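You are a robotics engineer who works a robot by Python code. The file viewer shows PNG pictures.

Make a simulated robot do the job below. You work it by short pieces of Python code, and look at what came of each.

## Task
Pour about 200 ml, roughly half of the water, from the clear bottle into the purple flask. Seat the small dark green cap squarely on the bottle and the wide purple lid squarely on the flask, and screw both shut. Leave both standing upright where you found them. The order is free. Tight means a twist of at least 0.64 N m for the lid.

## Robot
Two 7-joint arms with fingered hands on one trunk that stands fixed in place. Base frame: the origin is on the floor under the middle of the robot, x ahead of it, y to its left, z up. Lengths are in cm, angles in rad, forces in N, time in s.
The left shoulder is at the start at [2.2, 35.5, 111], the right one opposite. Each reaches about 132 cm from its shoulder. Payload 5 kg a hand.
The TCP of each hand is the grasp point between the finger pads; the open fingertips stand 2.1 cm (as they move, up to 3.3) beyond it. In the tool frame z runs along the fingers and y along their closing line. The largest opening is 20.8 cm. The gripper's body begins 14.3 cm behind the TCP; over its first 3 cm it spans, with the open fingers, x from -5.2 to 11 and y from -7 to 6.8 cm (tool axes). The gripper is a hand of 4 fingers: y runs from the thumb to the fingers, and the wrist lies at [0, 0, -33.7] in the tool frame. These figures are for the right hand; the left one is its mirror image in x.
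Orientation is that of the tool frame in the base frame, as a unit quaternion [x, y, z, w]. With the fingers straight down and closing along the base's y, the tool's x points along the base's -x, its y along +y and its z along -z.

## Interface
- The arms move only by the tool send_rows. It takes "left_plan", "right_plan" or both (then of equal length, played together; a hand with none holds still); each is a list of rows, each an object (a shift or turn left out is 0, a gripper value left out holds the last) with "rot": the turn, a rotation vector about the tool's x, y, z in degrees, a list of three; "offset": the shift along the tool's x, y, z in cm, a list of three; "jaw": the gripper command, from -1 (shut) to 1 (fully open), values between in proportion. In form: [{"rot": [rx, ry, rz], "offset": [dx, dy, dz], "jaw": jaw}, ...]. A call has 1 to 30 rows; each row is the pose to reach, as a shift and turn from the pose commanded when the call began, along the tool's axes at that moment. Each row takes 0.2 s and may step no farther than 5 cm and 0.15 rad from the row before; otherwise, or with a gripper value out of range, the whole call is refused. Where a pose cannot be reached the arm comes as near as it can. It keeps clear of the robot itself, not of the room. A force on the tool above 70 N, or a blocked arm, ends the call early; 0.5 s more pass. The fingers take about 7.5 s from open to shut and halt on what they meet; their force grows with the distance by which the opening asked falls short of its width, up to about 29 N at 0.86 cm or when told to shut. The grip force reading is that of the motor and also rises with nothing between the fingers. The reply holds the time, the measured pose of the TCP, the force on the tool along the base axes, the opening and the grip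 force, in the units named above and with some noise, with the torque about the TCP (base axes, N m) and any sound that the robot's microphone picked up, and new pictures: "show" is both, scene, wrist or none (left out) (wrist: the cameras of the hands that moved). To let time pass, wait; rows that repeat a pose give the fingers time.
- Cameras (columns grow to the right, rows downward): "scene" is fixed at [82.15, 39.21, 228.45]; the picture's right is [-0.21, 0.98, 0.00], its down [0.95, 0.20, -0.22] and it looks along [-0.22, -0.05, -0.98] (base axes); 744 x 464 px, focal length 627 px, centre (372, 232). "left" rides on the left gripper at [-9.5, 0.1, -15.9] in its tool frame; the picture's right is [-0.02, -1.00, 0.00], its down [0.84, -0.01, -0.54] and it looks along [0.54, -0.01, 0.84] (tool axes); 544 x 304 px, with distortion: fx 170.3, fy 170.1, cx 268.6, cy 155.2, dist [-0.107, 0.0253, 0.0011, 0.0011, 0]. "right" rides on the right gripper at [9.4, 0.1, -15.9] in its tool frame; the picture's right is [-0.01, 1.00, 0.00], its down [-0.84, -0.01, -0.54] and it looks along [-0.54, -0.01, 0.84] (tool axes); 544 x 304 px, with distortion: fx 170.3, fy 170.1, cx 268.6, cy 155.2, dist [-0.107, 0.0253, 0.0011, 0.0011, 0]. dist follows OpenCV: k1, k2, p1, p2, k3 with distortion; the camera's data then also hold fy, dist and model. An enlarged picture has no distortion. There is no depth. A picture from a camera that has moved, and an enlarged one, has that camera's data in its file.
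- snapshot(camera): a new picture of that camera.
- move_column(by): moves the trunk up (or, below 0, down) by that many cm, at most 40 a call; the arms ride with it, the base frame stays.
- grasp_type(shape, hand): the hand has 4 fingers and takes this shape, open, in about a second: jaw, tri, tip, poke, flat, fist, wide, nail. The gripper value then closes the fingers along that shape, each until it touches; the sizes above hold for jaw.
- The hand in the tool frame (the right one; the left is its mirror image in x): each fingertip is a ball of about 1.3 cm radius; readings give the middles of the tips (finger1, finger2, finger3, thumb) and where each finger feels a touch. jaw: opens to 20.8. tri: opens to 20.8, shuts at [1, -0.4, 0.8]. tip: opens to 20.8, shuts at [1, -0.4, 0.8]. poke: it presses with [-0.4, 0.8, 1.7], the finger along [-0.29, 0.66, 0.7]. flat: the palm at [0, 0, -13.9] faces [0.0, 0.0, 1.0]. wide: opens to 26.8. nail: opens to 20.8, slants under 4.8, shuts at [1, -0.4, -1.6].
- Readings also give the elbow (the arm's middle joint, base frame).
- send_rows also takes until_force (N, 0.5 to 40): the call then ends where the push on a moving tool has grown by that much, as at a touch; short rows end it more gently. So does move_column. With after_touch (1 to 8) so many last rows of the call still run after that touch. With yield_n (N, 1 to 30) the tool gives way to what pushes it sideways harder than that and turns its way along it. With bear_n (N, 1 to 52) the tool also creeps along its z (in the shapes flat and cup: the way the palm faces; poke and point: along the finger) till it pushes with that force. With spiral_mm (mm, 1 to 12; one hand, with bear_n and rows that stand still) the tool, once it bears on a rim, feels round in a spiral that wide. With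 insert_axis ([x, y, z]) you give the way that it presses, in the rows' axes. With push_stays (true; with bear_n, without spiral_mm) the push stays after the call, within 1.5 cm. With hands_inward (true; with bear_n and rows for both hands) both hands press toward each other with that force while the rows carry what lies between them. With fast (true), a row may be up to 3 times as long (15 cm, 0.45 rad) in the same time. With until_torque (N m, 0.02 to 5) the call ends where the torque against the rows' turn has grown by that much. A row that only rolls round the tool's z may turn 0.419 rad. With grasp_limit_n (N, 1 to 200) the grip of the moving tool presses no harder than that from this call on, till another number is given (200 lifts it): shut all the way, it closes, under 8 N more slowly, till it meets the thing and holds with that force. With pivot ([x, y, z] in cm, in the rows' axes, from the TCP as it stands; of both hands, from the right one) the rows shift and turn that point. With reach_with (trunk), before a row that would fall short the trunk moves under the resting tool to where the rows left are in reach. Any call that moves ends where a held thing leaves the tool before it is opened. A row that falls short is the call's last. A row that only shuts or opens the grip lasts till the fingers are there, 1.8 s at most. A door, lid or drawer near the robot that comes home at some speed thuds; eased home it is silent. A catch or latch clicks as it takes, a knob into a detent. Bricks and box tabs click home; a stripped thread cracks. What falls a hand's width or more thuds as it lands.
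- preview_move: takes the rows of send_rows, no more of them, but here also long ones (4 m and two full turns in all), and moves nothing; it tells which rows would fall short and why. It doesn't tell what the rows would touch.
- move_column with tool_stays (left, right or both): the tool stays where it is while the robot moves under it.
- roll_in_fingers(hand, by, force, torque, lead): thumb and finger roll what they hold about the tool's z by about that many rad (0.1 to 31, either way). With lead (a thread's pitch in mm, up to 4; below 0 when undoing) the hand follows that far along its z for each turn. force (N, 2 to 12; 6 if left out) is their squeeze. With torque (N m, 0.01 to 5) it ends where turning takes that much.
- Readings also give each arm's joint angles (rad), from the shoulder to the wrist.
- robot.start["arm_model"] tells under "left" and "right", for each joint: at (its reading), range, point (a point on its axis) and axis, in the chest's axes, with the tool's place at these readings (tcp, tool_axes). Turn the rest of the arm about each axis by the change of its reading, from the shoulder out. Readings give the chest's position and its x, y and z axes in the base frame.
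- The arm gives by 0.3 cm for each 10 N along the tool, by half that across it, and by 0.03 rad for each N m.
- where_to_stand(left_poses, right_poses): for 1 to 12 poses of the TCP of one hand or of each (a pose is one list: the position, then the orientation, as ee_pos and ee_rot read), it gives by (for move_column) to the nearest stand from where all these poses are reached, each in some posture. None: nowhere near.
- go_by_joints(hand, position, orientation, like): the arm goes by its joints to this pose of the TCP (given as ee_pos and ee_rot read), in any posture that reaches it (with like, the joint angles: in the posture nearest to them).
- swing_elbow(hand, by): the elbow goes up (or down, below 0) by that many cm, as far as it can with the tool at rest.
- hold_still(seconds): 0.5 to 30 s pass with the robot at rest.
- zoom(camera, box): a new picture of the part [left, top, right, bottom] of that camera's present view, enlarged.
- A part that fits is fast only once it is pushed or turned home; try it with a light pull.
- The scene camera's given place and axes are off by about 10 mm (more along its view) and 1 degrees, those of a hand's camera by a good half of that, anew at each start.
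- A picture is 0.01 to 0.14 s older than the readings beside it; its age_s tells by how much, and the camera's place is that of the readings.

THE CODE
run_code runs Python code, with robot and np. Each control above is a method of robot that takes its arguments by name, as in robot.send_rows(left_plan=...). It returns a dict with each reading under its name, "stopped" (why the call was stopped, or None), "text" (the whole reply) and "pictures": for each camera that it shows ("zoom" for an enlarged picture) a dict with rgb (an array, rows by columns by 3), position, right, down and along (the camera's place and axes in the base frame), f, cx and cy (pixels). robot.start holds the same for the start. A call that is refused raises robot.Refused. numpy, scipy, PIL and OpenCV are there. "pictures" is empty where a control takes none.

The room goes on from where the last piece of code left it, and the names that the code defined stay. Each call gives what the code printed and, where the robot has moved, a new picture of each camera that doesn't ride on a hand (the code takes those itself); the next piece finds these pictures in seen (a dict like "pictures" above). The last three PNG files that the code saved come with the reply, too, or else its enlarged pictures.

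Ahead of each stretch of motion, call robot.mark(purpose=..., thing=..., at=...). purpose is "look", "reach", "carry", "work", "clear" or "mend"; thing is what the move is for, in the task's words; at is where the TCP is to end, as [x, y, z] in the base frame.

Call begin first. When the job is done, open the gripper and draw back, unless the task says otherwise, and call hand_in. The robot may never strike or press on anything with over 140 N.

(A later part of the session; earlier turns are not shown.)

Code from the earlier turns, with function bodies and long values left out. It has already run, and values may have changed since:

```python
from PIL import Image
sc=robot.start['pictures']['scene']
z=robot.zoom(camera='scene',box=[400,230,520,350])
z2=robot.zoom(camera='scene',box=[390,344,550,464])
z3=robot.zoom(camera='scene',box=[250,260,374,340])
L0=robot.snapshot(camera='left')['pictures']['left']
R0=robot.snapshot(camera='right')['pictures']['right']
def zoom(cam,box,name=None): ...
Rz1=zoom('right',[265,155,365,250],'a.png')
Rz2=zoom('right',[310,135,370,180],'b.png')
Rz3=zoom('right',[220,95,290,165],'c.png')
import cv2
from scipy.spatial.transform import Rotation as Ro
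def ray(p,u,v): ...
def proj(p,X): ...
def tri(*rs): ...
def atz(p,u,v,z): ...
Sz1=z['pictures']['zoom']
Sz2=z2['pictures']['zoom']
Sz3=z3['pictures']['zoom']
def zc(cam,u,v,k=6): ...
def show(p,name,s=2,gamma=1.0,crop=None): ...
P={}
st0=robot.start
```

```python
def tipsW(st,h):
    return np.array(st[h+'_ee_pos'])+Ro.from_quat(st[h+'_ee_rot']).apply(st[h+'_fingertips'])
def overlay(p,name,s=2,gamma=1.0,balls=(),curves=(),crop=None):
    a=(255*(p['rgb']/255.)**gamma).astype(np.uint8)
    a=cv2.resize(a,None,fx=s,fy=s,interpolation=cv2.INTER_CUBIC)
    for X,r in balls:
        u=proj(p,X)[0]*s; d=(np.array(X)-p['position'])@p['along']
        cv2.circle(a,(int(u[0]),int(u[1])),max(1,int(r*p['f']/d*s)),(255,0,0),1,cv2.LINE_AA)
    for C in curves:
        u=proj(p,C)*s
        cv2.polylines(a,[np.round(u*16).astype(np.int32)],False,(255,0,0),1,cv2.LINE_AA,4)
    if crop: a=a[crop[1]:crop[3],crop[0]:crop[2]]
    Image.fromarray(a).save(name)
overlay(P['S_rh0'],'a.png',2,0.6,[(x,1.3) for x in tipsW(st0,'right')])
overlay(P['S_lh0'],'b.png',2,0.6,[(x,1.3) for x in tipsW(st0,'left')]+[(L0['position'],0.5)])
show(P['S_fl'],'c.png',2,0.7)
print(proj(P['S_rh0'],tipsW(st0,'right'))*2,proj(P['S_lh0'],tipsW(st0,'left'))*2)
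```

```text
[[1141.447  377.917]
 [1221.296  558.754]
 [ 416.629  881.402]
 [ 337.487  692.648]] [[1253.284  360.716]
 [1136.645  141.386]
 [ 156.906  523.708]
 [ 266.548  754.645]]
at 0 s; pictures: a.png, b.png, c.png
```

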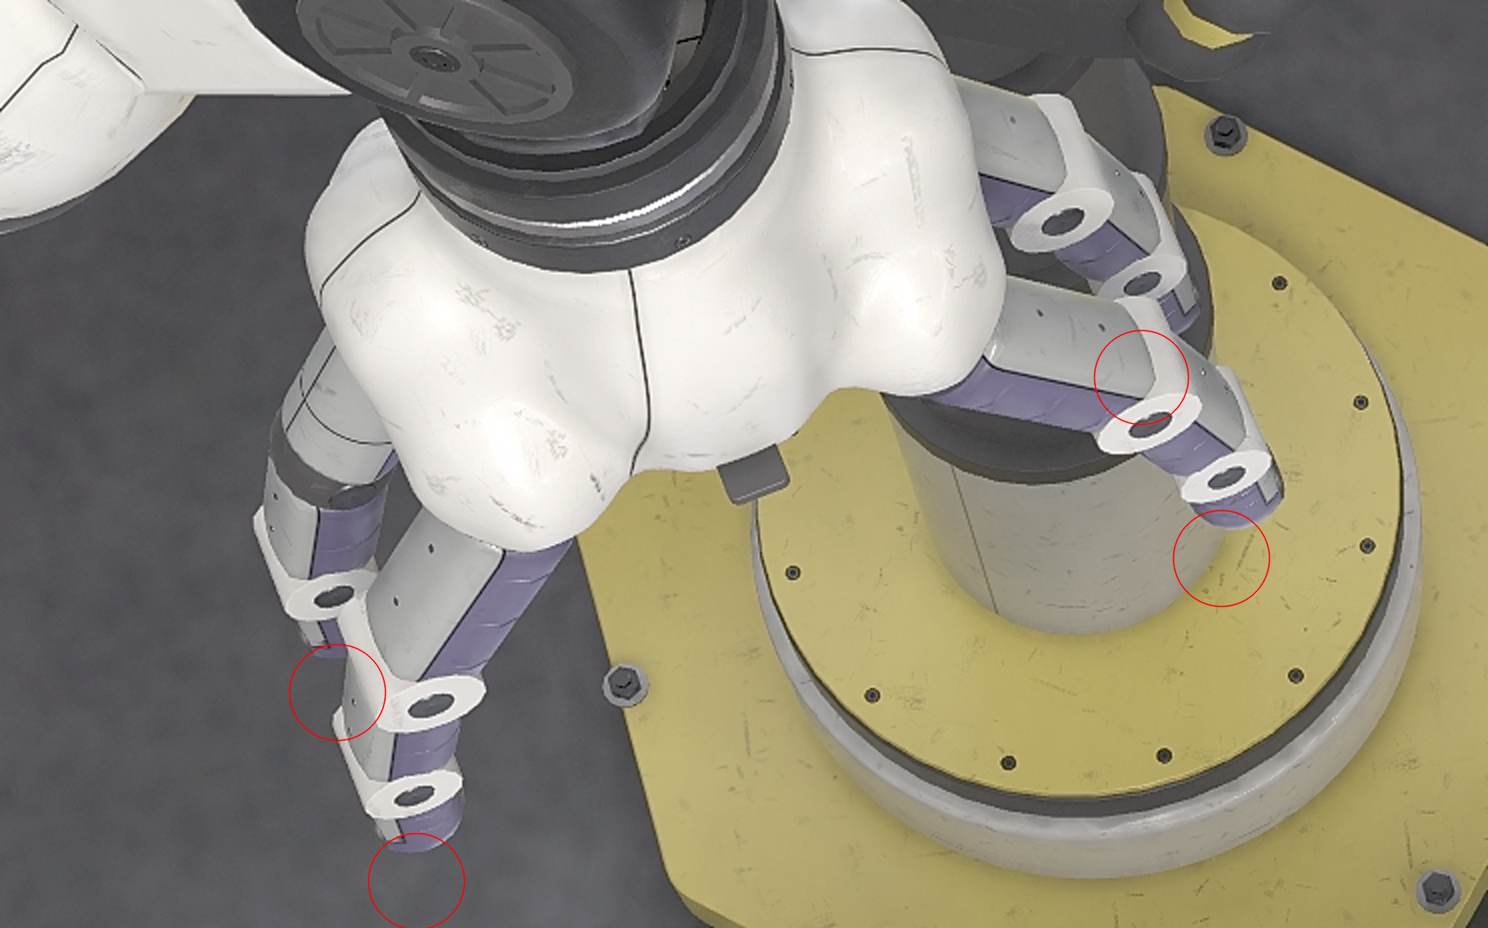

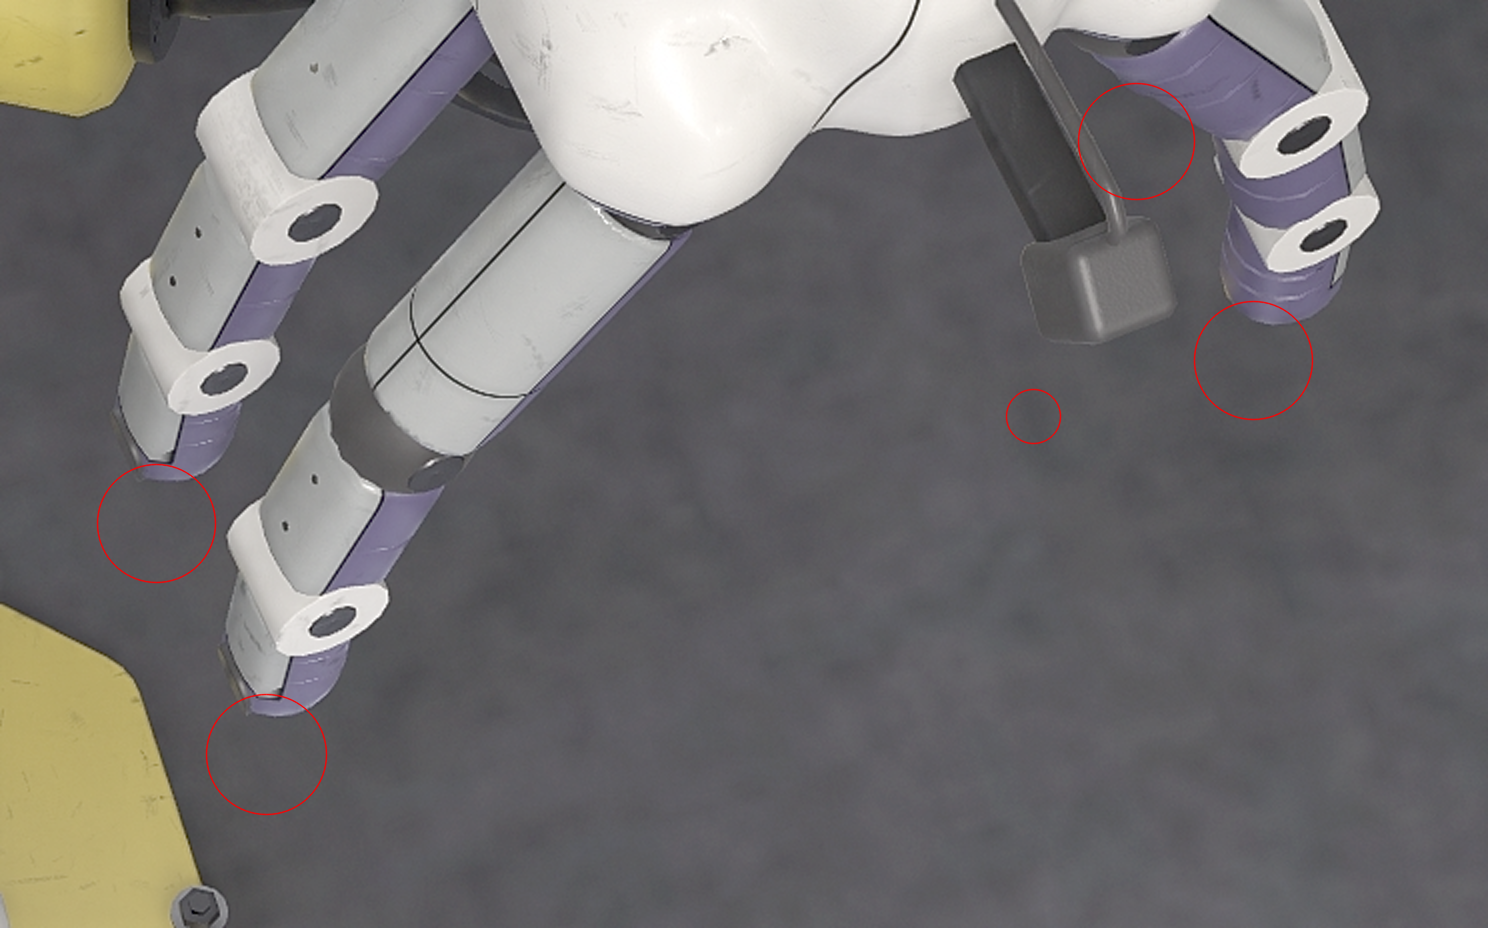

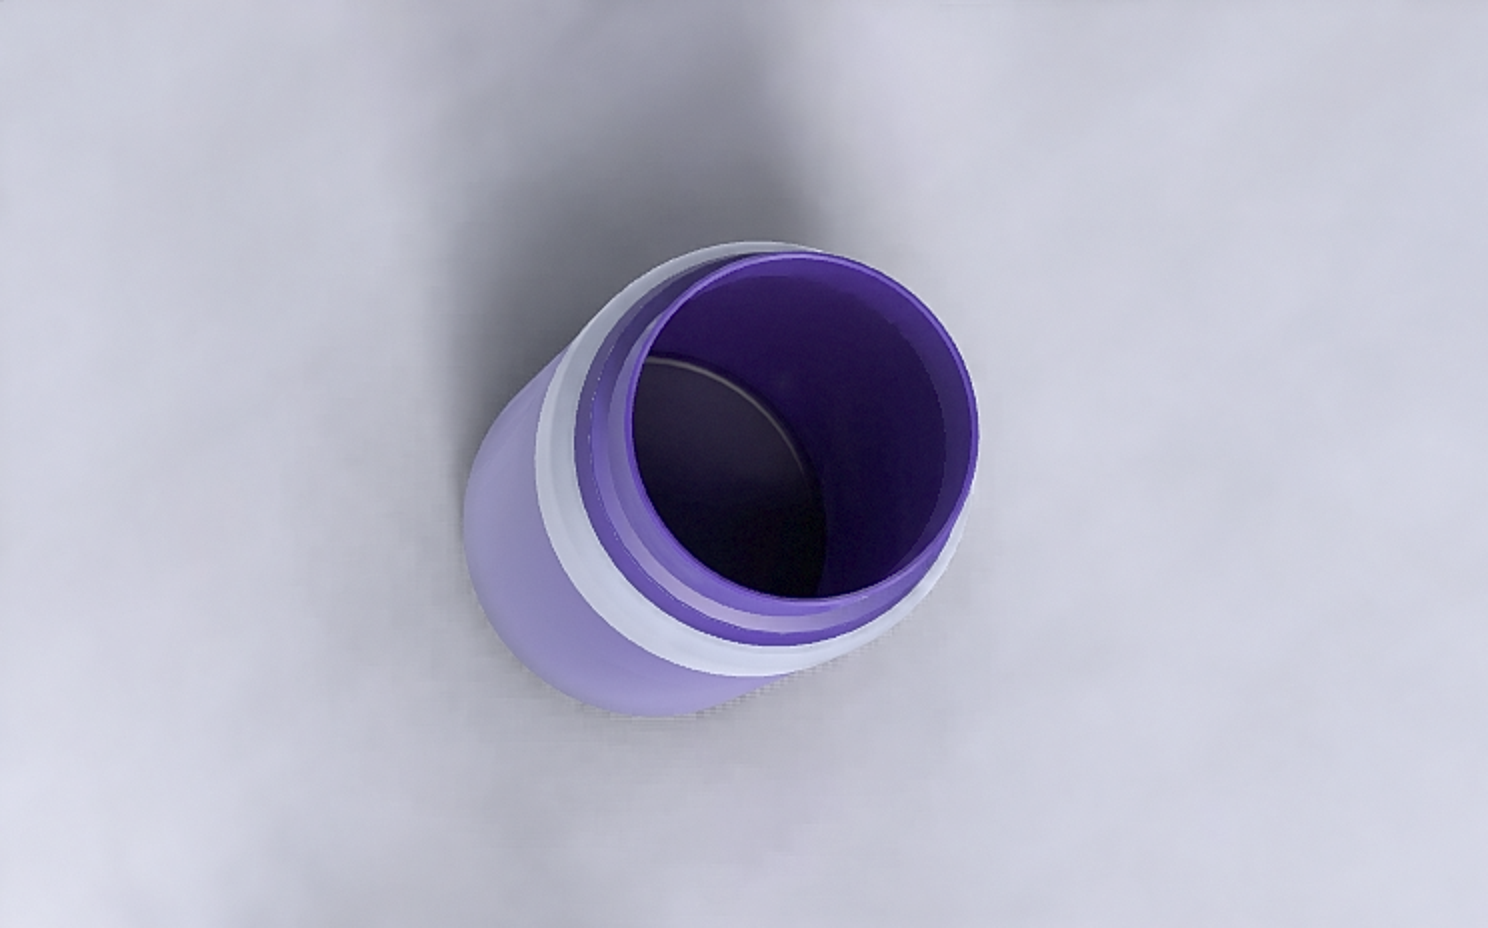

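```python
def ballcurve(p,X,r,n=60):
    o=np.array(p['position']);d=X-o;D=np.linalg.norm(d);d/=D
    a=np.cross(d,[0.3,0.5,0.8]);a/=np.linalg.norm(a);b=np.cross(d,a)
    t=np.linspace(0,2*np.pi,n)
    return X-d*r*r/D+r*np.sqrt(1-r*r/D/D)*(np.outer(np.cos(t),a)+np.outer(np.sin(t),b))
P['R0_tips']=zoom('right',[130,80,410,200]);P['L0_tips']=zoom('left',[120,80,410,200])
overlay(P['R0_tips'],'a.png',3,0.6,curves=[ballcurve(P['R0_tips'],x,1.3) for x in tipsW(st0,'right')])
overlay(P['L0_tips'],'b.png',3,0.6,curves=[ballcurve(P['L0_tips'],x,1.3) for x in tipsW(st0,'left')])
print(proj(P['R0_tips'],tipsW(st0,'right'))*3,proj(P['L0_tips'],tipsW(st0,'left'))*3)
a=np.vstack([np.hstack([P['S_cap']['rgb'][132:332,247:497],P['S_lid']['rgb'][132:332,247:497]]),np.hstack([P['R0_cap']['rgb'][93:213,147:397],P['R0_lid']['rgb'][93:213,147:397]])])
show(a,'c.png',3,0.7)
```

```text
[[1412.03   352.371]
 [1326.447  599.103]
 [ 310.394  610.25 ]
 [ 209.424  369.337]] [[ 248.616  369.814]
 [ 336.544  605.361]
 [1329.585  616.685]
 [1419.17   382.968]]
at 0 s; pictures: a.png, b.png, c.png
```

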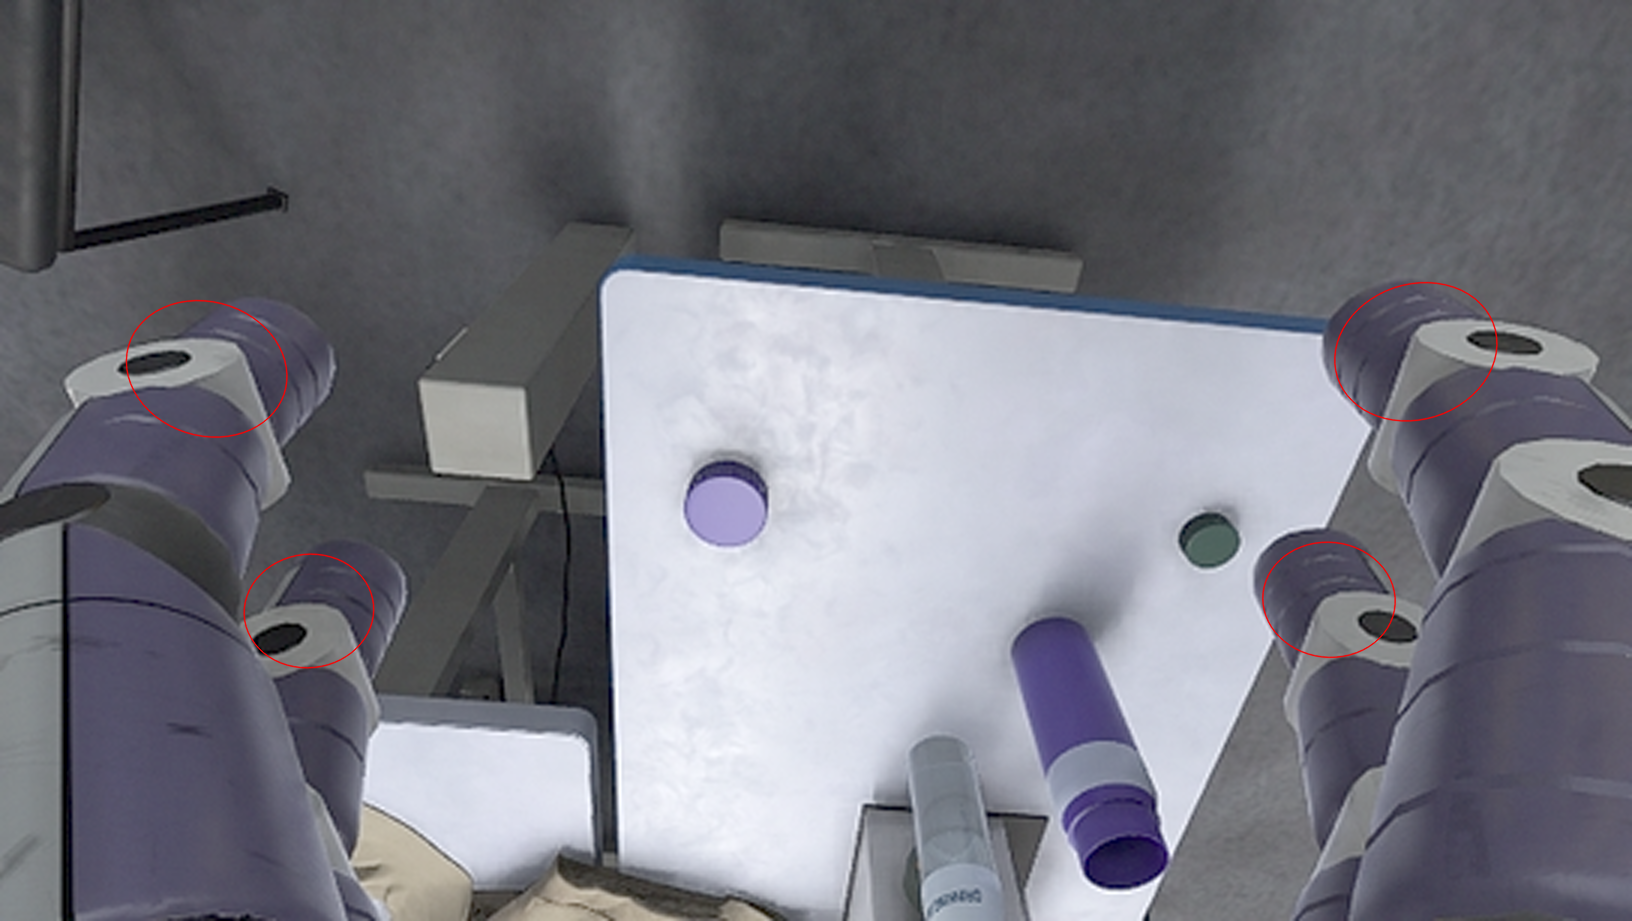

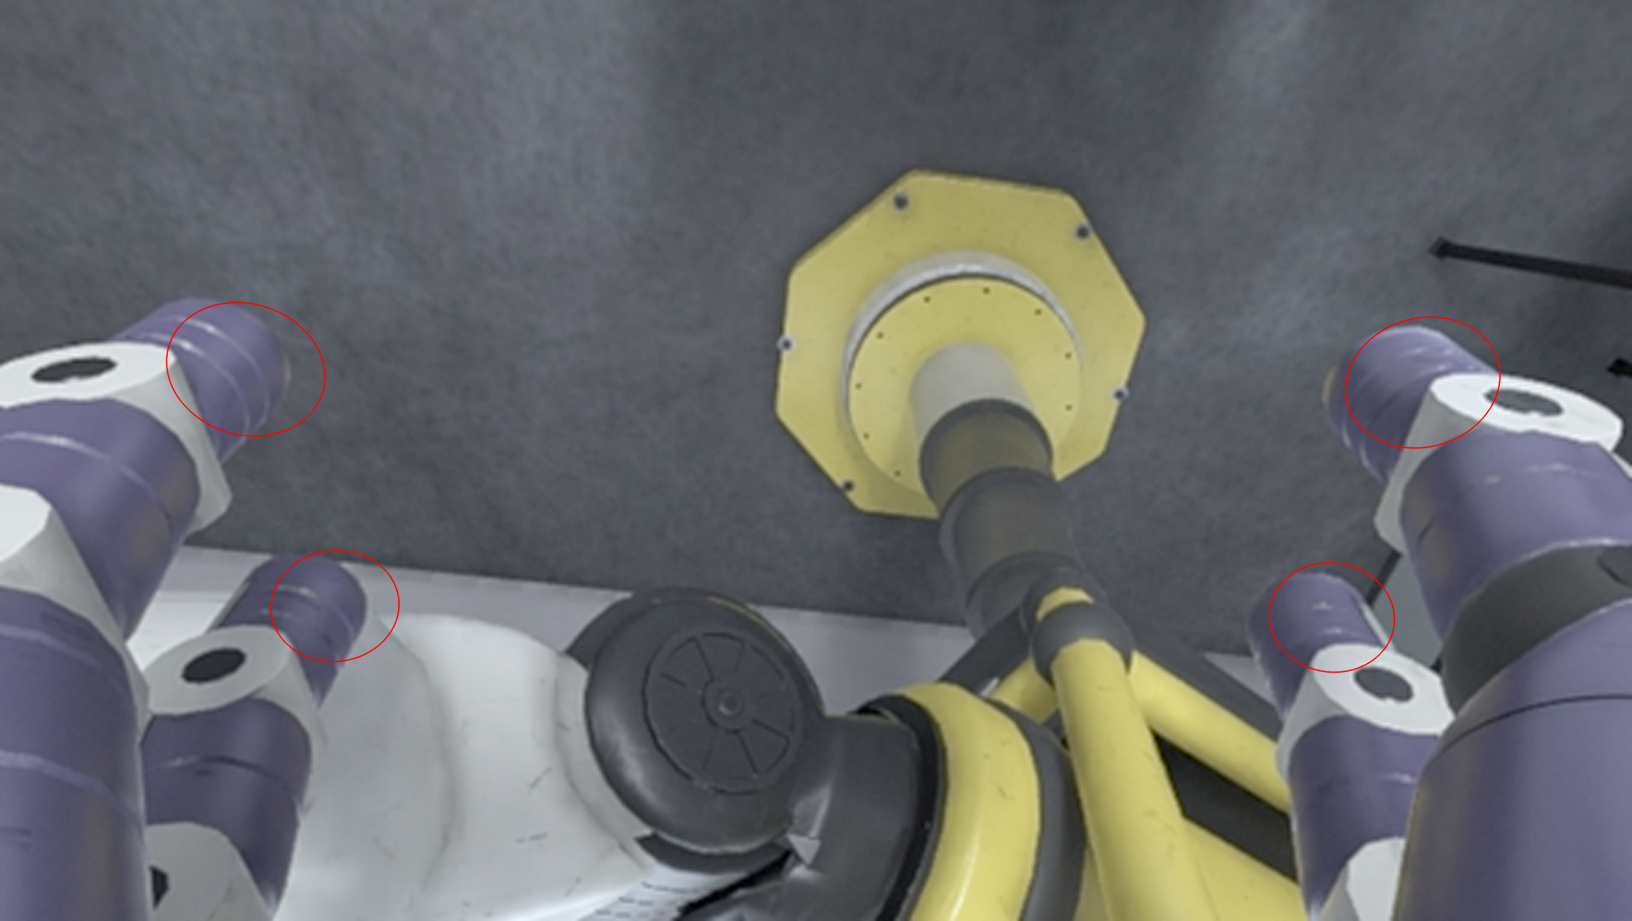

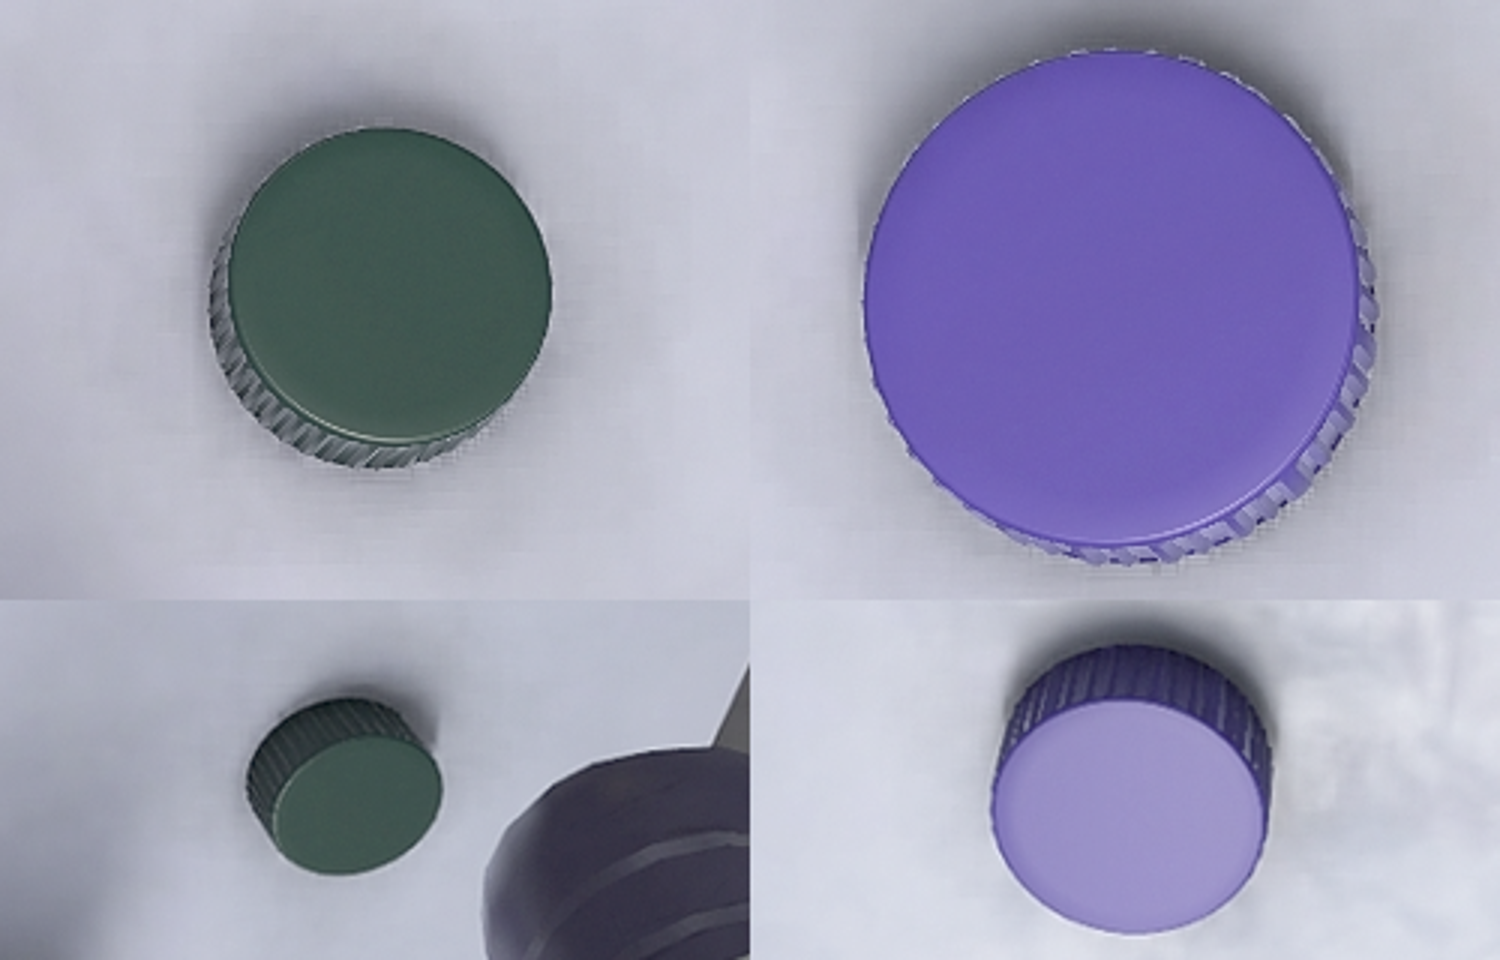

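```python
from scipy.optimize import least_squares
PAR={'S':np.zeros(6),'R':np.zeros(6),'L':np.zeros(6)}
OBS=[]   # (label, function of params -> residuals)
def corr(name,par=None):
    par=par or PAR
    p=P[name];c=par[name[0]]
    M=np.stack([p['right'],p['down'],p['along']],1)
    q=dict(p);q['position']=p['position']+M@c[:3]
    M2=M@Ro.from_rotvec(np.radians(c[3:])).as_matrix()
    q['right'],q['down'],q['along']=M2.T
    return q
def pt(name,s,u,v,key,sig=2,off=(0,0)):
    uv=np.array([u,v])/s+off
    if isinstance(key,str): f=lambda par,C:(proj(C(name),par[key])[0]-uv)*s/sig
    elif callable(key): f=lambda par,C:(proj(C(name),key(par))[0]-uv)*s/sig
    else: f=lambda par,C:(proj(C(name),key)[0]-uv)*s/sig
    OBS.append((name+':'+(key if isinstance(key,str) else 'k'),f))
def circ(c,z,r,n=90):
    t=np.linspace(0,2*np.pi,n);return np.stack([c[0]+r*np.cos(t),c[1]+r*np.sin(t),z+0*t],1)
def ringres(p,uv,c,z,r):
    def g(uv):
        d=p['along']+np.outer((uv[:,0]-p['cx'])/p['f'],p['right'])+np.outer((uv[:,1]-p['cy'])/p['f'],p['down'])
        o=p['position'];h=z-o[2]
        X=(o[:2]-c[:2])*d[:,2:3]+d[:,:2]*h
        return (X**2).sum(1)-(r*d[:,2])**2
    g0=g(uv);gx=(g(uv+[.01,0])-g0)/.01;gy=(g(uv+[0,.01])-g0)/.01
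    return g0/np.hypot(gx,gy)
def ring(name,s,pts,obj,rk,sig=2,off=(0,0),zero=False):
    uv=np.array(pts,float)/s+off
    OBS.append((name+':'+rk,lambda par,C:ringres(C(name),uv,par[obj],par['zt'][0]+(0 if zero else par[rk][0]),par[rk][1])*s/sig))
def solve(verbose=True):
    keys=list(PAR);idx=np.cumsum([0]+[len(PAR[k]) for k in keys])
    x0=np.concatenate([PAR[k] for k in keys]).astype(float)
    def un(x): return {k:x[idx[i]:idx[i+1]] for i,k in enumerate(keys)}
    def parts(x):
        par=un(x);cache={}
        def C(n):
            if n not in cache: cache[n]=corr(n,par)
            return cache[n]
        return [np.atleast_1d(f(par,C)) for _,f in OBS]+[par['S']/[.8,.8,1.5,.8,.8,.8],par['R']/[.4,.4,.7,.5,.5,.5],par['L']/[.4,.4,.7,.5,.5,.5],(x-x0)/100]
    r=least_squares(lambda x:np.concatenate(parts(x)),x0,loss='soft_l1',f_scale=2)
    PAR.update(un(r.x));sd=un(np.sqrt(np.diag(np.linalg.inv(r.jac.T@r.jac))))
    if verbose:
        for k in keys:
            if not k.startswith('_'): print(k,PAR[k],'+-',sd[k].round(2))
        print([(l,round(float(np.abs(e).max()),1)) for (l,_),e in zip(OBS,parts(r.x)) if np.abs(e).max()>2])
def newpt(key,*obs,sig=2):
    PAR[key]=tri(*[ray(corr(n),u/s,v/s) for n,s,u,v in obs])[0]
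    for n,s,u,v in obs: pt(n,s,u,v,key,sig)
newpt('b1',('S_base',2,549,572),('R0_base',3,471,5),('L0_base',3,1014,478))
newpt('b2',('S_base',2,662,628),('R0_base',3,606,221),('L0_base',3,953,390))
newpt('b3',('S_base',2,790,622),('R0_base',3,796,309),('L0_base',3,848,346))
newpt('b4',('S_base',2,898,556),('R0_base',3,1001,258),('L0_base',3,728,365))
newpt('b5',('S_base',2,957,450),('R0_base',3,1179,73),('L0_base',3,633,437))
newpt('b6',('S_base',2,952,331),('L0_base',3,589,540))
newpt('b7',('S_base',2,885,233),('L0_base',3,604,641))
newpt('b0',('S_base',2,484,471),('L0_base',3,1015,583))
newpt('B1',('S_base',2,622,832),('R0_base',3,428,524),('L0_base',3,1044,230),sig=3)
newpt('B2',('S_base',2,1016,731),('R0_base',3,1009,608),('L0_base',3,675,168),sig=3)
OBS.append(('level',lambda par,C:(lambda z:(z-z.mean())/0.02)(np.array([par['b%d'%i][2] for i in range(8)]))))
newpt('m1',('S_bot',2,407,753),('R0_bot',3,504,286),('R0_fl',3,150,612),sig=3)
newpt('m2',('S_bot',2,1364,461),('R0_bot',3,1048,321),('R0_fl',3,692,649),sig=3)
newpt('org',('S_bot',2,603,559),('R0_bot',3,662,462),sig=5)
newpt('txtN',('S_bot',2,757,795),('R0_bot',3,696,799),sig=6)
tR=tipsW(st0,'right');tL=tipsW(st0,'left')
for X,uv in zip(tR[1:],[(1232,484),(417,808),(337,615)]): pt('S_rh0',2,*uv,X,6)
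for X,uv in zip(tL[[0,2,3]],[(1279,270),(175,426),(283,662)]): pt('S_lh0',2,*uv,X,7)
for X,uv in zip(tR,[(1425,350),(1336,593),(324,603),(232,370)]): pt('R0_tips',3,*uv,X,12)
for X,uv in zip(tL,[(205,366),(300,609),(1314,627),(1405,391)]): pt('L0_tips',3,*uv,X,12)
PAR.update(zt=np.array([78.]),bot=np.array([85.,54]),fl=np.array([68.,54]),cap=np.array([53.,56]),lid=np.array([71.,22]),
  capT=np.array([2.,2.2]),lidT=np.array([2.5,3.3]),flT=np.array([22.,3.]),flB=np.array([15.,3.7]),botB=np.array([15.,3.1]),botT=np.array([22.,1.8]),botR=np.array([20.,2.1]),botS=np.array([19.,2.3]))
ring('S_cap',3,[(390,127),(552,288),(229,285),(390,446),(505,175),(276,174)],'cap','capT',off=(247,132))
ring('R0_cap',3,[(443,790-600),(340,876-600),(273,826-600),(380,735-600)],'cap','capT',off=(147,93))
ring('R0_cap',3,[(350,698-600),(248,785-600),(290,718-600)],'cap','capT',off=(147,93),zero=True,sig=3)
ring('S_lid',3,[(865-750,300),(1112-750,51),(1361-750,300),(1112-750,548)],'lid','lidT',off=(247,132))
ring('R0_lid',3,[(992-750,812-600),(1130-750,699-600),(1267-750,815-600),(1132-750,935-600)],'lid','lidT',off=(147,93))
ring('R0_lid',3,[(1130-750,645-600)],'lid','lidT',off=(147,93),zero=True,sig=3)
ring('S_fl',2,[(803,251),(979,428),(803,604),(626,428)],'fl','flT')
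ring('R0_fl',3,[(935,701),(1044,768),(895,864),(790,797)],'fl','flT')
ring('S_fl',2,[(464,522),(655,716),(520,659)],'fl','flB',zero=True,sig=3)
ring('R0_fl',3,[(712,68),(581,165),(630,97),(780,88)],'fl','flB',zero=True,sig=3)
ring('S_fl',2,[(535,458),(752,676),(755,241)],'fl','flB')
ring('R0_fl',3,[(850,429),(686,530),(750,458),(930,448)],'fl','flB')
ring('S_bot',2,[(455,275),(620,105),(505,152),(500,390)],'bot','botB',zero=True,sig=3)
ring('R0_bot',3,[(735,83),(632,155),(670,103),(800,103)],'bot','botB',zero=True,sig=3)
ring('R0_bot',3,[(805,460),(720,478),(880,482)],'bot','botB')
ring('S_bot',2,[(615,322),(748,190),(881,322),(750,462)],'bot','botR',sig=4)
ring('R0_bot',3,[(744,768),(832,715),(911,757),(825,810)],'bot','botR',sig=4)
ring('R0_bot',3,[(835,880),(769,842),(909,834)],'bot','botT',sig=4)
ring('R0_bot',3,[(828,662),(733,718),(903,700)],'bot','botS',sig=3)
ring('S_bot',2,[(598,322),(740,177),(740,468)],'bot','botS',sig=3)
solve()
```

```text
S [ 0.874  0.439  0.804 -0.691 -0.492 -0.376] +- [0.27 0.2  0.34 0.09 0.11 0.16]
R [-0.162  0.081 -1.007  0.044 -0.171 -0.143] +- [0.14 0.14 0.15 0.14 0.14 0.15]
L [ 0.345 -0.21   0.441 -0.303  0.468 -0.325] +- [0.16 0.14 0.18 0.13 0.19 0.22]
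b1 [13.44  -8.521 14.951] +- [0.38 0.38 1.14]
b2 [15.593 -0.415 14.951] +- [0.35 0.32 1.14]
b3 [13.428  7.662 14.951] +- [0.36 0.28 1.14]
b4 [ 7.493 13.589 14.951] +- [0.41 0.27 1.14]
b5 [-0.601 15.755 14.951] +- [0.47 0.27 1.14]
b6 [-8.722 13.607 14.951] +- [0.52 0.3  1.14]
b7 [-14.638   7.698  14.951] +- [0.56 0.33 1.14]
b0 [  7.49  -14.45   14.951] +- [0.43 0.41 1.14]
B1 [26.942 -1.69   4.241] +- [0.31 0.36 1.41]
B2 [14.109 22.801  3.557] +- [0.4  0.27 1.41]
m1 [94.071 52.285 75.48 ] +- [0.22 0.22 0.4 ]
m2 [84.715 69.466 75.386] +- [0.21 0.25 0.42]
org [89.212 54.333 85.272] +- [0.21 0.22 0.41]
txtN [91.992 56.703 94.391] +- [0.22 0.24 0.38]
zt [75.74] +- [0.36]
bot [84.384 54.686] +- [0.18 0.2 ]
fl [67.732 54.352] +- [0.14 0.16]
cap [51.463 56.909] +- [0.14 0.16]
lid [70.783 21.788] +- [0.14 0.13]
capT [1.58  2.182] +- [0.1  0.01]
lidT [2.535 3.283] +- [0.13 0.02]
flT [23.498  2.98 ] +- [0.13 0.02]
flB [15.576  3.759] +- [0.11 0.03]
botB [15.067  3.316] +- [0.1  0.04]
botT [24.476  1.82 ] +- [0.16 0.07]
botR [22.302  2.208] +- [0.14 0.03]
botS [20.904  2.372] +- [0.14 0.03]
[('R0_tips:k', 2.8), ('R0_fl:flB', 2.4), ('S_fl:flB', 7.5)]
at 0 s; pictures: none, as the robot has not moved
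```

```python
AM=robot.start['arm_model']
ST=dict(robot.start)
def fk(h,q,st=None,pts=False):
    st=st or ST
    m=AM[h];R=np.eye(3);t=np.zeros(3);J=[];A=[]
    for i in range(7):
        p=np.array(m['point'][i]);a=np.array(m['axis'][i]);a=a/np.linalg.norm(a)
        J.append(R@p+t);A.append(R@a)
        Ri=Ro.from_rotvec(a*(q[i]-m['at'][i])).as_matrix()
        t=R@(p-Ri@p)+t;R=R@Ri
    C=np.array(st['chest axes']).T;c=np.array(st['chest position'])
    X=C@(R@m['tcp']+t)+c;T=C@R@np.array(m['tool_axes']).T
    if pts: return X,T,np.array(J)@C.T+c,np.array(A)@C.T
    return X,T
def ik(h,X,T,q0,it=60):
    q=np.array(q0,float);rg=np.array(AM[h]['range'])
    for _ in range(it):
        x,t,J,A=fk(h,q,pts=True)
        e=np.r_[(X-x)/50,Ro.from_matrix(T@t.T).as_rotvec()]
        if np.linalg.norm(e)<1e-4: break
        Jm=np.vstack([np.cross(A,x-J).T/50,A.T])
        dq=Jm.T@np.linalg.solve(Jm@Jm.T+1e-3*np.eye(6),e)
        dq*=min(1,0.3/np.abs(dq).max());q=np.clip(q+dq,rg[:,0]+.03,rg[:,1]-.03)
    return q,np.linalg.norm(e)
def side(phi,roll=0):
    a=np.array([np.cos(np.radians(phi)),np.sin(np.radians(phi)),0]);x=np.array([0,0,1.])
    return np.stack([x,np.cross(a,x),a],1)@Ro.from_euler('z',roll,degrees=True).as_matrix()
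def down(psi):  # psi: azimuth of tool x
    x=np.array([np.cos(np.radians(psi)),np.sin(np.radians(psi)),0]);z=np.array([0,0,-1.])
    return np.stack([x,np.cross(z,x),z],1)
print(fk('right',ST['right_joint angles']))
rng=np.random.default_rng(0);rg=np.array(AM['right']['range'])
sol=[]
for k in range(60):
    q,e=ik('right',np.array([84,54.2,88.5]),side(50),rng.uniform(rg[:,0],rg[:,1]))
    if e<1e-3: sol.append(q)
for q in sorted(sol,key=lambda q:q[2]): print(q,fk('right',q,pts=True)[2][3])
def totool(st,h,X): return Ro.from_quat(st[h+'_ee_rot']).inv().apply(np.array(X)-st[h+'_ee_pos'])
for a,b in [((1063,222),(1640,486)),((1143,284),(1505,343)),((1224,477),(1388,626)),((414,796),(281,638)),((334,596),(155,363))]:
    X,e=tri(ray(corr('S_rh0'),a[0]/2,a[1]/2),ray(corr('R0_tips'),b[0]/3,b[1]/3));print(totool(st0,'right',X),e)
```

```text
(array([ 44.922,  12.861, 123.755]), array([[-0.819, -0.574, -0.   ],
       [-0.574,  0.819,  0.   ],
       [ 0.   ,  0.   , -1.   ]]))
[ 1.364 -0.346 -1.807  0.948 -0.536 -0.513 -2.619] [ 47.713 -14.928 100.268]
[ 1.334 -0.34  -1.758  0.948  2.596  0.497  0.468] [ 47.524 -15.173  99.067]
[ 1.043 -0.354 -1.285  0.948 -0.52  -0.339  2.972] [ 42.857 -14.615  88.185]
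[ 1.043 -0.354 -1.285  0.948 -0.52  -0.339  2.972] [ 42.857 -14.615  88.185]
[ 1.043 -0.354 -1.285  0.948 -0.52  -0.339  2.972] [ 42.857 -14.615  88.185]
[ 1.043 -0.354 -1.285  0.948 -0.52  -0.339  2.972] [ 42.857 -14.615  88.185]
[ 1.031 -0.357 -1.265  0.948 -0.512 -0.333  2.939] [ 42.566 -14.477  87.798]
[ 3.281 10.34  -5.733] [0.82, 0.82]
[ 3.369 12.087 -0.287] [0.71, 0.71]
[-2.892 11.955 -0.543] [0.59, 0.59]
[ -2.93  -11.807  -0.519] [0.51, 0.51]
[  3.387 -11.99   -0.375] [0.68, 0.68]
at 0 s; pictures: none, as the robot has not moved
```

```python
def ikbest(h,X,T,q0,dz=0):
    from scipy.optimize import minimize
    rg=np.array(AM[h]['range']);X=np.array(X,float)-[0,0,dz]
    def res(q):
        x,t=fk(h,q)
        m=np.minimum(q-rg[:,0],rg[:,1]-q)
        return np.r_[(X-x)*5,Ro.from_matrix(T@t.T).as_rotvec()*250,np.exp(-m/0.2),0.02*(q-q0)]
    q=least_squares(res,q0).x
    return q,round(float(np.minimum(q-rg[:,0],rg[:,1]-q).min()),2),round(float(np.linalg.norm(res(q)[:6])/5),2),fk(h,q,pts=True)[2][3]+[0,0,dz]
qa=np.array([1.043,-0.354,-1.285,0.948,-0.52,-0.339,2.972]);qb=np.array([1.334,-0.34,-1.758,0.948,2.596,0.497,0.468])
for dz in (0,-10,8):
  print('dz',dz)
  for nm,X,T in [('pre',[77,42,90],side(55)),('g50',[84,54.2,88.5],side(50)),('g55',[84,54.2,88.5],side(55)),('pour50',[77,46.6,103],side(50,-85)),('pour60',[78,48.3,103],side(60,-85)),('fl60',[67.5,54,87],side(60)),('fl70',[67.5,54,87],side(70)),('fl80',[67.5,54,87],side(80)),('prefl70',[64,44.5,87],side(70))]:
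    print(nm,*ikbest('right',X,T,qa,dz));print('     ',*ikbest('right',X,T,qb,dz))
def pose(X,T): return [float(v) for v in np.r_[X,Ro.from_matrix(T).as_quat()]]
print(robot.where_to_stand(right_poses=[pose([84,54.2,88.5],side(50)),pose([77,46.6,103],side(50,-85)),pose([67.5,54,87],side(70))],left_poses=[pose([84.4,54.7,103],down(200)),pose([51.5,57,78],down(200)),pose([70.8,21.8,78],down(200))])['text'])
```

```text
dz 0
pre [ 0.899 -0.057 -1.196  1.477 -0.108 -0.424  2.462] 0.34 0.0 [ 42.572 -29.262  80.27 ]
      [ 1.487 -0.041 -1.894  1.477  2.627  0.658  0.551] 0.24 0.0 [ 52.698 -29.994 105.267]
g50 [ 0.974 -0.376 -1.17   0.948 -0.461 -0.304  2.766] 0.02 0.01 [ 41.062 -13.69   86.03 ]
      [ 1.216 -0.33  -1.567  0.948  2.576  0.433  0.239] 0.07 0.0 [ 46.229 -15.595  94.41 ]
g55 [ 1.009 -0.348 -1.19   0.931 -0.32  -0.195  2.683] 0.05 0.0 [ 42.385 -15.     87.027]
      [ 1.243 -0.307 -1.591  0.931  2.459  0.323  0.396] 0.09 0.0 [ 47.04  -16.657  95.361]
pour50 [ 1.429 -0.111 -1.572  1.466 -0.148 -0.704  1.659] 0.29 0.0 [ 51.922 -26.295 103.557]
      [ 1.72  -0.157 -1.885  1.466  2.97   0.755 -1.012] -0.11 0.03 [ 51.675 -24.164 116.948]
pour60 [ 1.445 -0.092 -1.575  1.365 -0.173 -0.411  1.705] 0.31 0.0 [ 52.199 -27.217 104.354]
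      [ 1.815 -0.179 -2.029  1.365  2.68   0.55  -0.582] 0.18 0.0 [ 50.777 -23.245 121.07 ]
fl60 [ 0.87  -0.227 -1.298  1.355 -0.279 -0.404  2.6  ] 0.17 0.0 [ 40.034 -20.653  80.029]
      [ 1.242 -0.202 -1.709  1.355  2.623  0.568  0.248] 0.2 0.0 [ 48.51  -21.771  94.315]
fl70 [ 0.977 -0.176 -1.35   1.299  0.02  -0.187  2.451] 0.23 0.0 [ 43.572 -23.097  83.683]
      [ 1.248 -0.162 -1.683  1.299  2.393  0.31   0.468] 0.24 0.0 [ 49.143 -23.763  94.551]
fl80 [ 1.184 -0.153 -1.558  1.19   0.684  0.086  2.068] 0.25 0.0 [ 48.259 -24.184  91.96 ]
      [ 1.068 -0.164 -1.396  1.19   2.243 -0.104  0.339] 0.24 0.0 [ 45.938 -23.703  87.341]
prefl70 [ 0.899  0.014 -1.315  1.596  0.11  -0.283  2.322] 0.42 0.0 [ 42.535 -32.737  79.705]
      [ 1.379  0.01  -1.842  1.596  2.402  0.491  0.584] 0.41 0.0 [ 52.034 -32.555  99.964]
dz -10
pre [ 1.056 -0.049 -1.206  1.544  0.032 -0.541  2.474] 0.35 0.0 [ 46.888 -29.65   76.873]
      [ 1.84  -0.112 -2.088  1.544  2.77   0.731  0.837] 0.09 0.0 [ 51.264 -26.714 112.294]
g50 [ 1.152 -0.339 -1.251  1.045 -0.208 -0.427  2.731] 0.06 0.0 [ 45.429 -15.315  82.732]
      [ 1.46  -0.311 -1.699  1.045  2.846  0.51   0.279] 0.02 0.01 [ 49.244 -16.502  94.995]
g55 [ 1.182 -0.31  -1.269  1.029 -0.088 -0.314  2.664] 0.09 0.0 [ 46.453 -16.697  83.728]
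      [ 1.539 -0.3   -1.814  1.029  2.716  0.421  0.556] 0.1 0.0 [ 49.794 -17.123  98.292]
pour50 [ 1.616 -0.11  -1.572  1.479  0.037 -0.716  1.661] 0.29 0.0 [ 52.445 -26.333 102.929]
      [ 2.328 -0.4   -2.336  1.479  3.071  0.73  -0.21 ] -0.21 0.08 [ 37.555 -13.292 130.406]
pour60 [ 1.615 -0.09  -1.575  1.378  0.038 -0.421  1.659] 0.31 0.0 [ 52.618 -27.315 102.868]
      [ 2.086 -0.233 -2.151  1.378  2.733  0.536 -0.307] 0.13 0.0 [ 45.897 -20.819 123.027]
fl60 [ 1.044 -0.221 -1.317  1.439 -0.114 -0.528  2.608] 0.18 0.0 [ 44.858 -20.94   76.925]
      [ 1.602 -0.236 -1.881  1.439  2.801  0.678  0.508] 0.06 0.01 [ 50.964 -20.238 101.081]
fl70 [ 1.133 -0.166 -1.357  1.384  0.146 -0.294  2.482] 0.24 0.0 [ 47.416 -23.616  80.356]
      [ 1.558 -0.177 -1.837  1.384  2.537  0.424  0.68 ] 0.22 0.0 [ 51.741 -23.111  99.058]
fl80 [ 1.299 -0.136 -1.511  1.279  0.684 -0.015  2.166] 0.27 0.0 [ 50.359 -25.023  87.466]
      [ 1.342 -0.135 -1.567  1.279  1.903  0.038  1.005] 0.27 0.0 [ 50.868 -25.087  89.373]
prefl70 [ 1.043  0.013 -1.302  1.675  0.214 -0.4    2.361] 0.41 0.0 [ 46.643 -32.676  75.883]
      [ 1.702 -0.035 -1.978  1.675  2.522  0.601  0.806] 0.34 0.0 [ 52.832 -30.43  105.878]
dz 8
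pre [ 0.78  -0.076 -1.167  1.39  -0.227 -0.308  2.46 ] 0.33 0.0 [ 38.605 -28.351  83.839]
      [ 1.213 -0.019 -1.72   1.39   2.468  0.544  0.385] 0.38 0.0 [ 49.58  -30.946 100.345]
g50 [ 0.816 -0.448 -0.993  0.817 -0.796 -0.146  2.823] -0.05 0.02 [ 35.906 -10.728  89.694]
      [ 1.106 -0.368 -1.568  0.816  2.264  0.387  0.465] 0.03 0.0 [ 43.419 -13.808  98.025]
g55 [ 0.86  -0.417 -1.026  0.796 -0.551 -0.047  2.653] -0.02 0.01 [ 37.665 -12.075  90.672]
      [ 1.122 -0.348 -1.57   0.796  2.048  0.287  0.695] 0.05 0.0 [ 44.127 -14.716  98.508]
pour50 [ 1.285 -0.114 -1.572  1.425 -0.304 -0.667  1.675] 0.29 0.0 [ 50.324 -26.13  104.55 ]
      [ 1.426 -0.125 -1.729  1.425  2.827  0.714 -1.241] 0.04 0.01 [ 51.681 -25.619 110.858]
pour60 [ 1.314 -0.099 -1.574  1.322 -0.363 -0.382  1.77 ] 0.3 0.0 [ 50.847 -26.863 105.903]
      [ 1.561 -0.139 -1.887  1.322  2.591  0.504 -0.805] 0.26 0.0 [ 52.192 -25.057 117.04 ]
fl60 [ 0.732 -0.248 -1.249  1.254 -0.436 -0.275  2.605] 0.15 0.0 [ 35.339 -19.701  83.463]
      [ 1.013 -0.206 -1.595  1.254  2.422  0.449  0.182] 0.2 0.0 [ 43.688 -21.534  92.636]
fl70 [ 0.857 -0.198 -1.322  1.195 -0.055 -0.077  2.397] 0.2 0.0 [ 39.882 -22.048  87.211]
      [ 1.043 -0.176 -1.575  1.195  2.091  0.206  0.536] 0.23 0.0 [ 44.854 -23.046  93.756]
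fl80 [ 1.085 -0.18  -1.573  1.078  0.493  0.179  2.17 ] 0.22 0.0 [ 45.821 -22.826  95.585]
      [ 0.911 -0.203 -1.302  1.078  2.364 -0.209  0.018] 0.2 0.0 [ 41.527 -21.826  89.372]
prefl70 [ 0.792  0.005 -1.313  1.502  0.039 -0.171  2.287] 0.41 0.0 [ 38.965 -32.275  83.622]
      [ 1.11   0.027 -1.69   1.502  2.253  0.349  0.451] 0.43 0.0 [ 47.62  -33.325  95.625]
by: 0.0
at 0 s; pictures: scene
```

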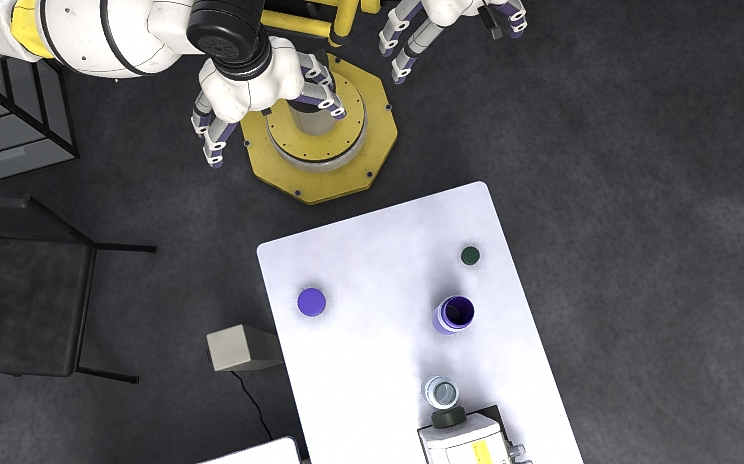

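```python
def cur(h): return np.array(ST[h+'_ee_pos'],float),Ro.from_quat(ST[h+'_ee_rot']).as_matrix()
def jw(o): return float(np.clip(o/10.4-1,-1,1))
def rows(h,poses,jaw=None,base=None):
    X0,T0=base or cur(h);out=[]
    for i,(X,T) in enumerate(poses):
        r={'offset':[float(v) for v in T0.T@(np.array(X)-X0)],'rot':[float(v) for v in Ro.from_matrix(T0.T@T).as_rotvec(degrees=True)]}
        if jaw is not None: r['jaw']=float(jaw[i] if hasattr(jaw,'__len__') else jaw)
        out.append(r)
    return out
def ease(n,a=0.25):
    t=(np.arange(n)+.5)/n;v=np.minimum(1,np.minimum(t,1-t)/a);return np.cumsum(v)/v.sum()
def line(A,B,n,a=.25):
    rv=Ro.from_matrix(A[1].T@B[1]).as_rotvec()
    return [(np.array(A[0])+(np.array(B[0])-A[0])*s,A[1]@Ro.from_rotvec(rv*s).as_matrix()) for s in ease(n,a)]
LOG=[]
def upd(r,show=True,h=None):
    global ST
    ST={**ST,**{k:v for k,v in r.items() if k!='pictures'}};LOG.append(dict(ST))
    if show:
        o={'left':'right','right':'left',None:'zzz'}[h]
        print('\n'.join(l for l in r['text'].split('\n') if not l.startswith((o+'_','trunk','chest axes'))))
    return r
q0=np.array(ST['right_joint angles'])
PRE=(np.array([78.6,43.6,88.6]),side(50))
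q1,e=ik('right',*PRE,np.array([1.1,-0.06,-1.35,1.47,-0.2,-0.5,2.7]));print(q1,e)
pathR=[fk('right',q0+(q1-q0)*s) for s in ease(30,.2)]
for X,T in pathR[::2]: print(X,T[:,2],T[:,0])
HOV=(np.array([51.0,57.2,104]),down(-10))
pathL=line(cur('left'),HOV,30,.2)
print(ikbest('left',*HOV,np.array(ST['left_joint angles'])+[0,0,0,0,0,0,2]))
print(robot.preview_move(right_plan=rows('right',pathR),left_plan=rows('left',pathL)))
```

```text
[ 0.95  -0.098 -1.285  1.405 -0.341 -0.504  2.752] 1.2561963134722276e-06
[ 44.879  13.15  123.566] [-0.007  0.008 -1.   ] [-0.819 -0.574  0.001]
[ 44.496  15.452 122.165] [-0.062  0.072 -0.996] [-0.818 -0.575  0.009]
[ 43.583  19.995 119.95 ] [-0.171  0.199 -0.965] [-0.821 -0.57   0.028]
[ 42.295  26.264 118.102] [-0.314  0.373 -0.873] [-0.833 -0.549  0.066]
[ 41.557  32.289 117.638] [-0.43   0.539 -0.724] [-0.85  -0.512  0.124]
[ 41.978  37.6   118.216] [-0.494  0.684 -0.537] [-0.863 -0.462  0.204]
[ 43.908  42.04  119.209] [-0.494  0.804 -0.331] [-0.862 -0.404  0.307]
[ 47.447  45.491 119.897] [-0.429  0.894 -0.131] [-0.838 -0.34   0.428]
[ 52.425  47.872 119.566] [-0.303  0.952  0.042] [-0.782 -0.273  0.56 ]
[ 58.418  49.144 117.6  ] [-0.127  0.978  0.166] [-0.691 -0.207  0.692]
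[ 64.799  49.304 113.568] [0.078 0.971 0.227] [-0.563 -0.145  0.814]
[ 70.81   48.386 107.283] [0.291 0.932 0.218] [-0.4   -0.088  0.912]
[75.486 46.553 99.228] [0.479 0.866 0.144] [-0.217 -0.042  0.975]
[77.759 44.771 92.614] [0.59  0.805 0.058] [-0.08  -0.014  0.997]
[78.523 43.736 89.055] [0.637 0.771 0.007] [-0.009 -0.001  1.   ]
(array([-0.121,  2.098,  0.368,  1.989, -1.009,  1.542,  1.939]), 0.47, 0.0, array([  9.072,  78.833, 137.107]))
{'stopped': None, 'text': 'every row is in reach\nleft fingertips at the last pose, as now bent (base frame): [[46.1, 46.2, 103.1], [51.8, 45.1, 103.1], [55.9, 68.2, 103.1], [50.1, 69.2, 103.1]]\nright fingertips at the last pose, as now bent (base frame): [[88.1, 36.7, 91.4], [88.1, 36.7, 85.6], [70.4, 51.6, 85.6], [70.2, 51.6, 91.4]]', 'every row is in reach': '', 'left fingertips at the last pose, as now bent (base frame)': [[46.1, 46.2, 103.1], [51.8, 45.1, 103.1], [55.9, 68.2, 103.1], [50.1, 69.2, 103.1]], 'right fingertips at the last pose, as now bent (base frame)': [[88.1, 36.7, 91.4], [88.1, 36.7, 85.6], [70.4, 51.6, 85.6], [70.2, 51.6, 91.4]], 'pictures': {}}
at 0 s; pictures: scene
```

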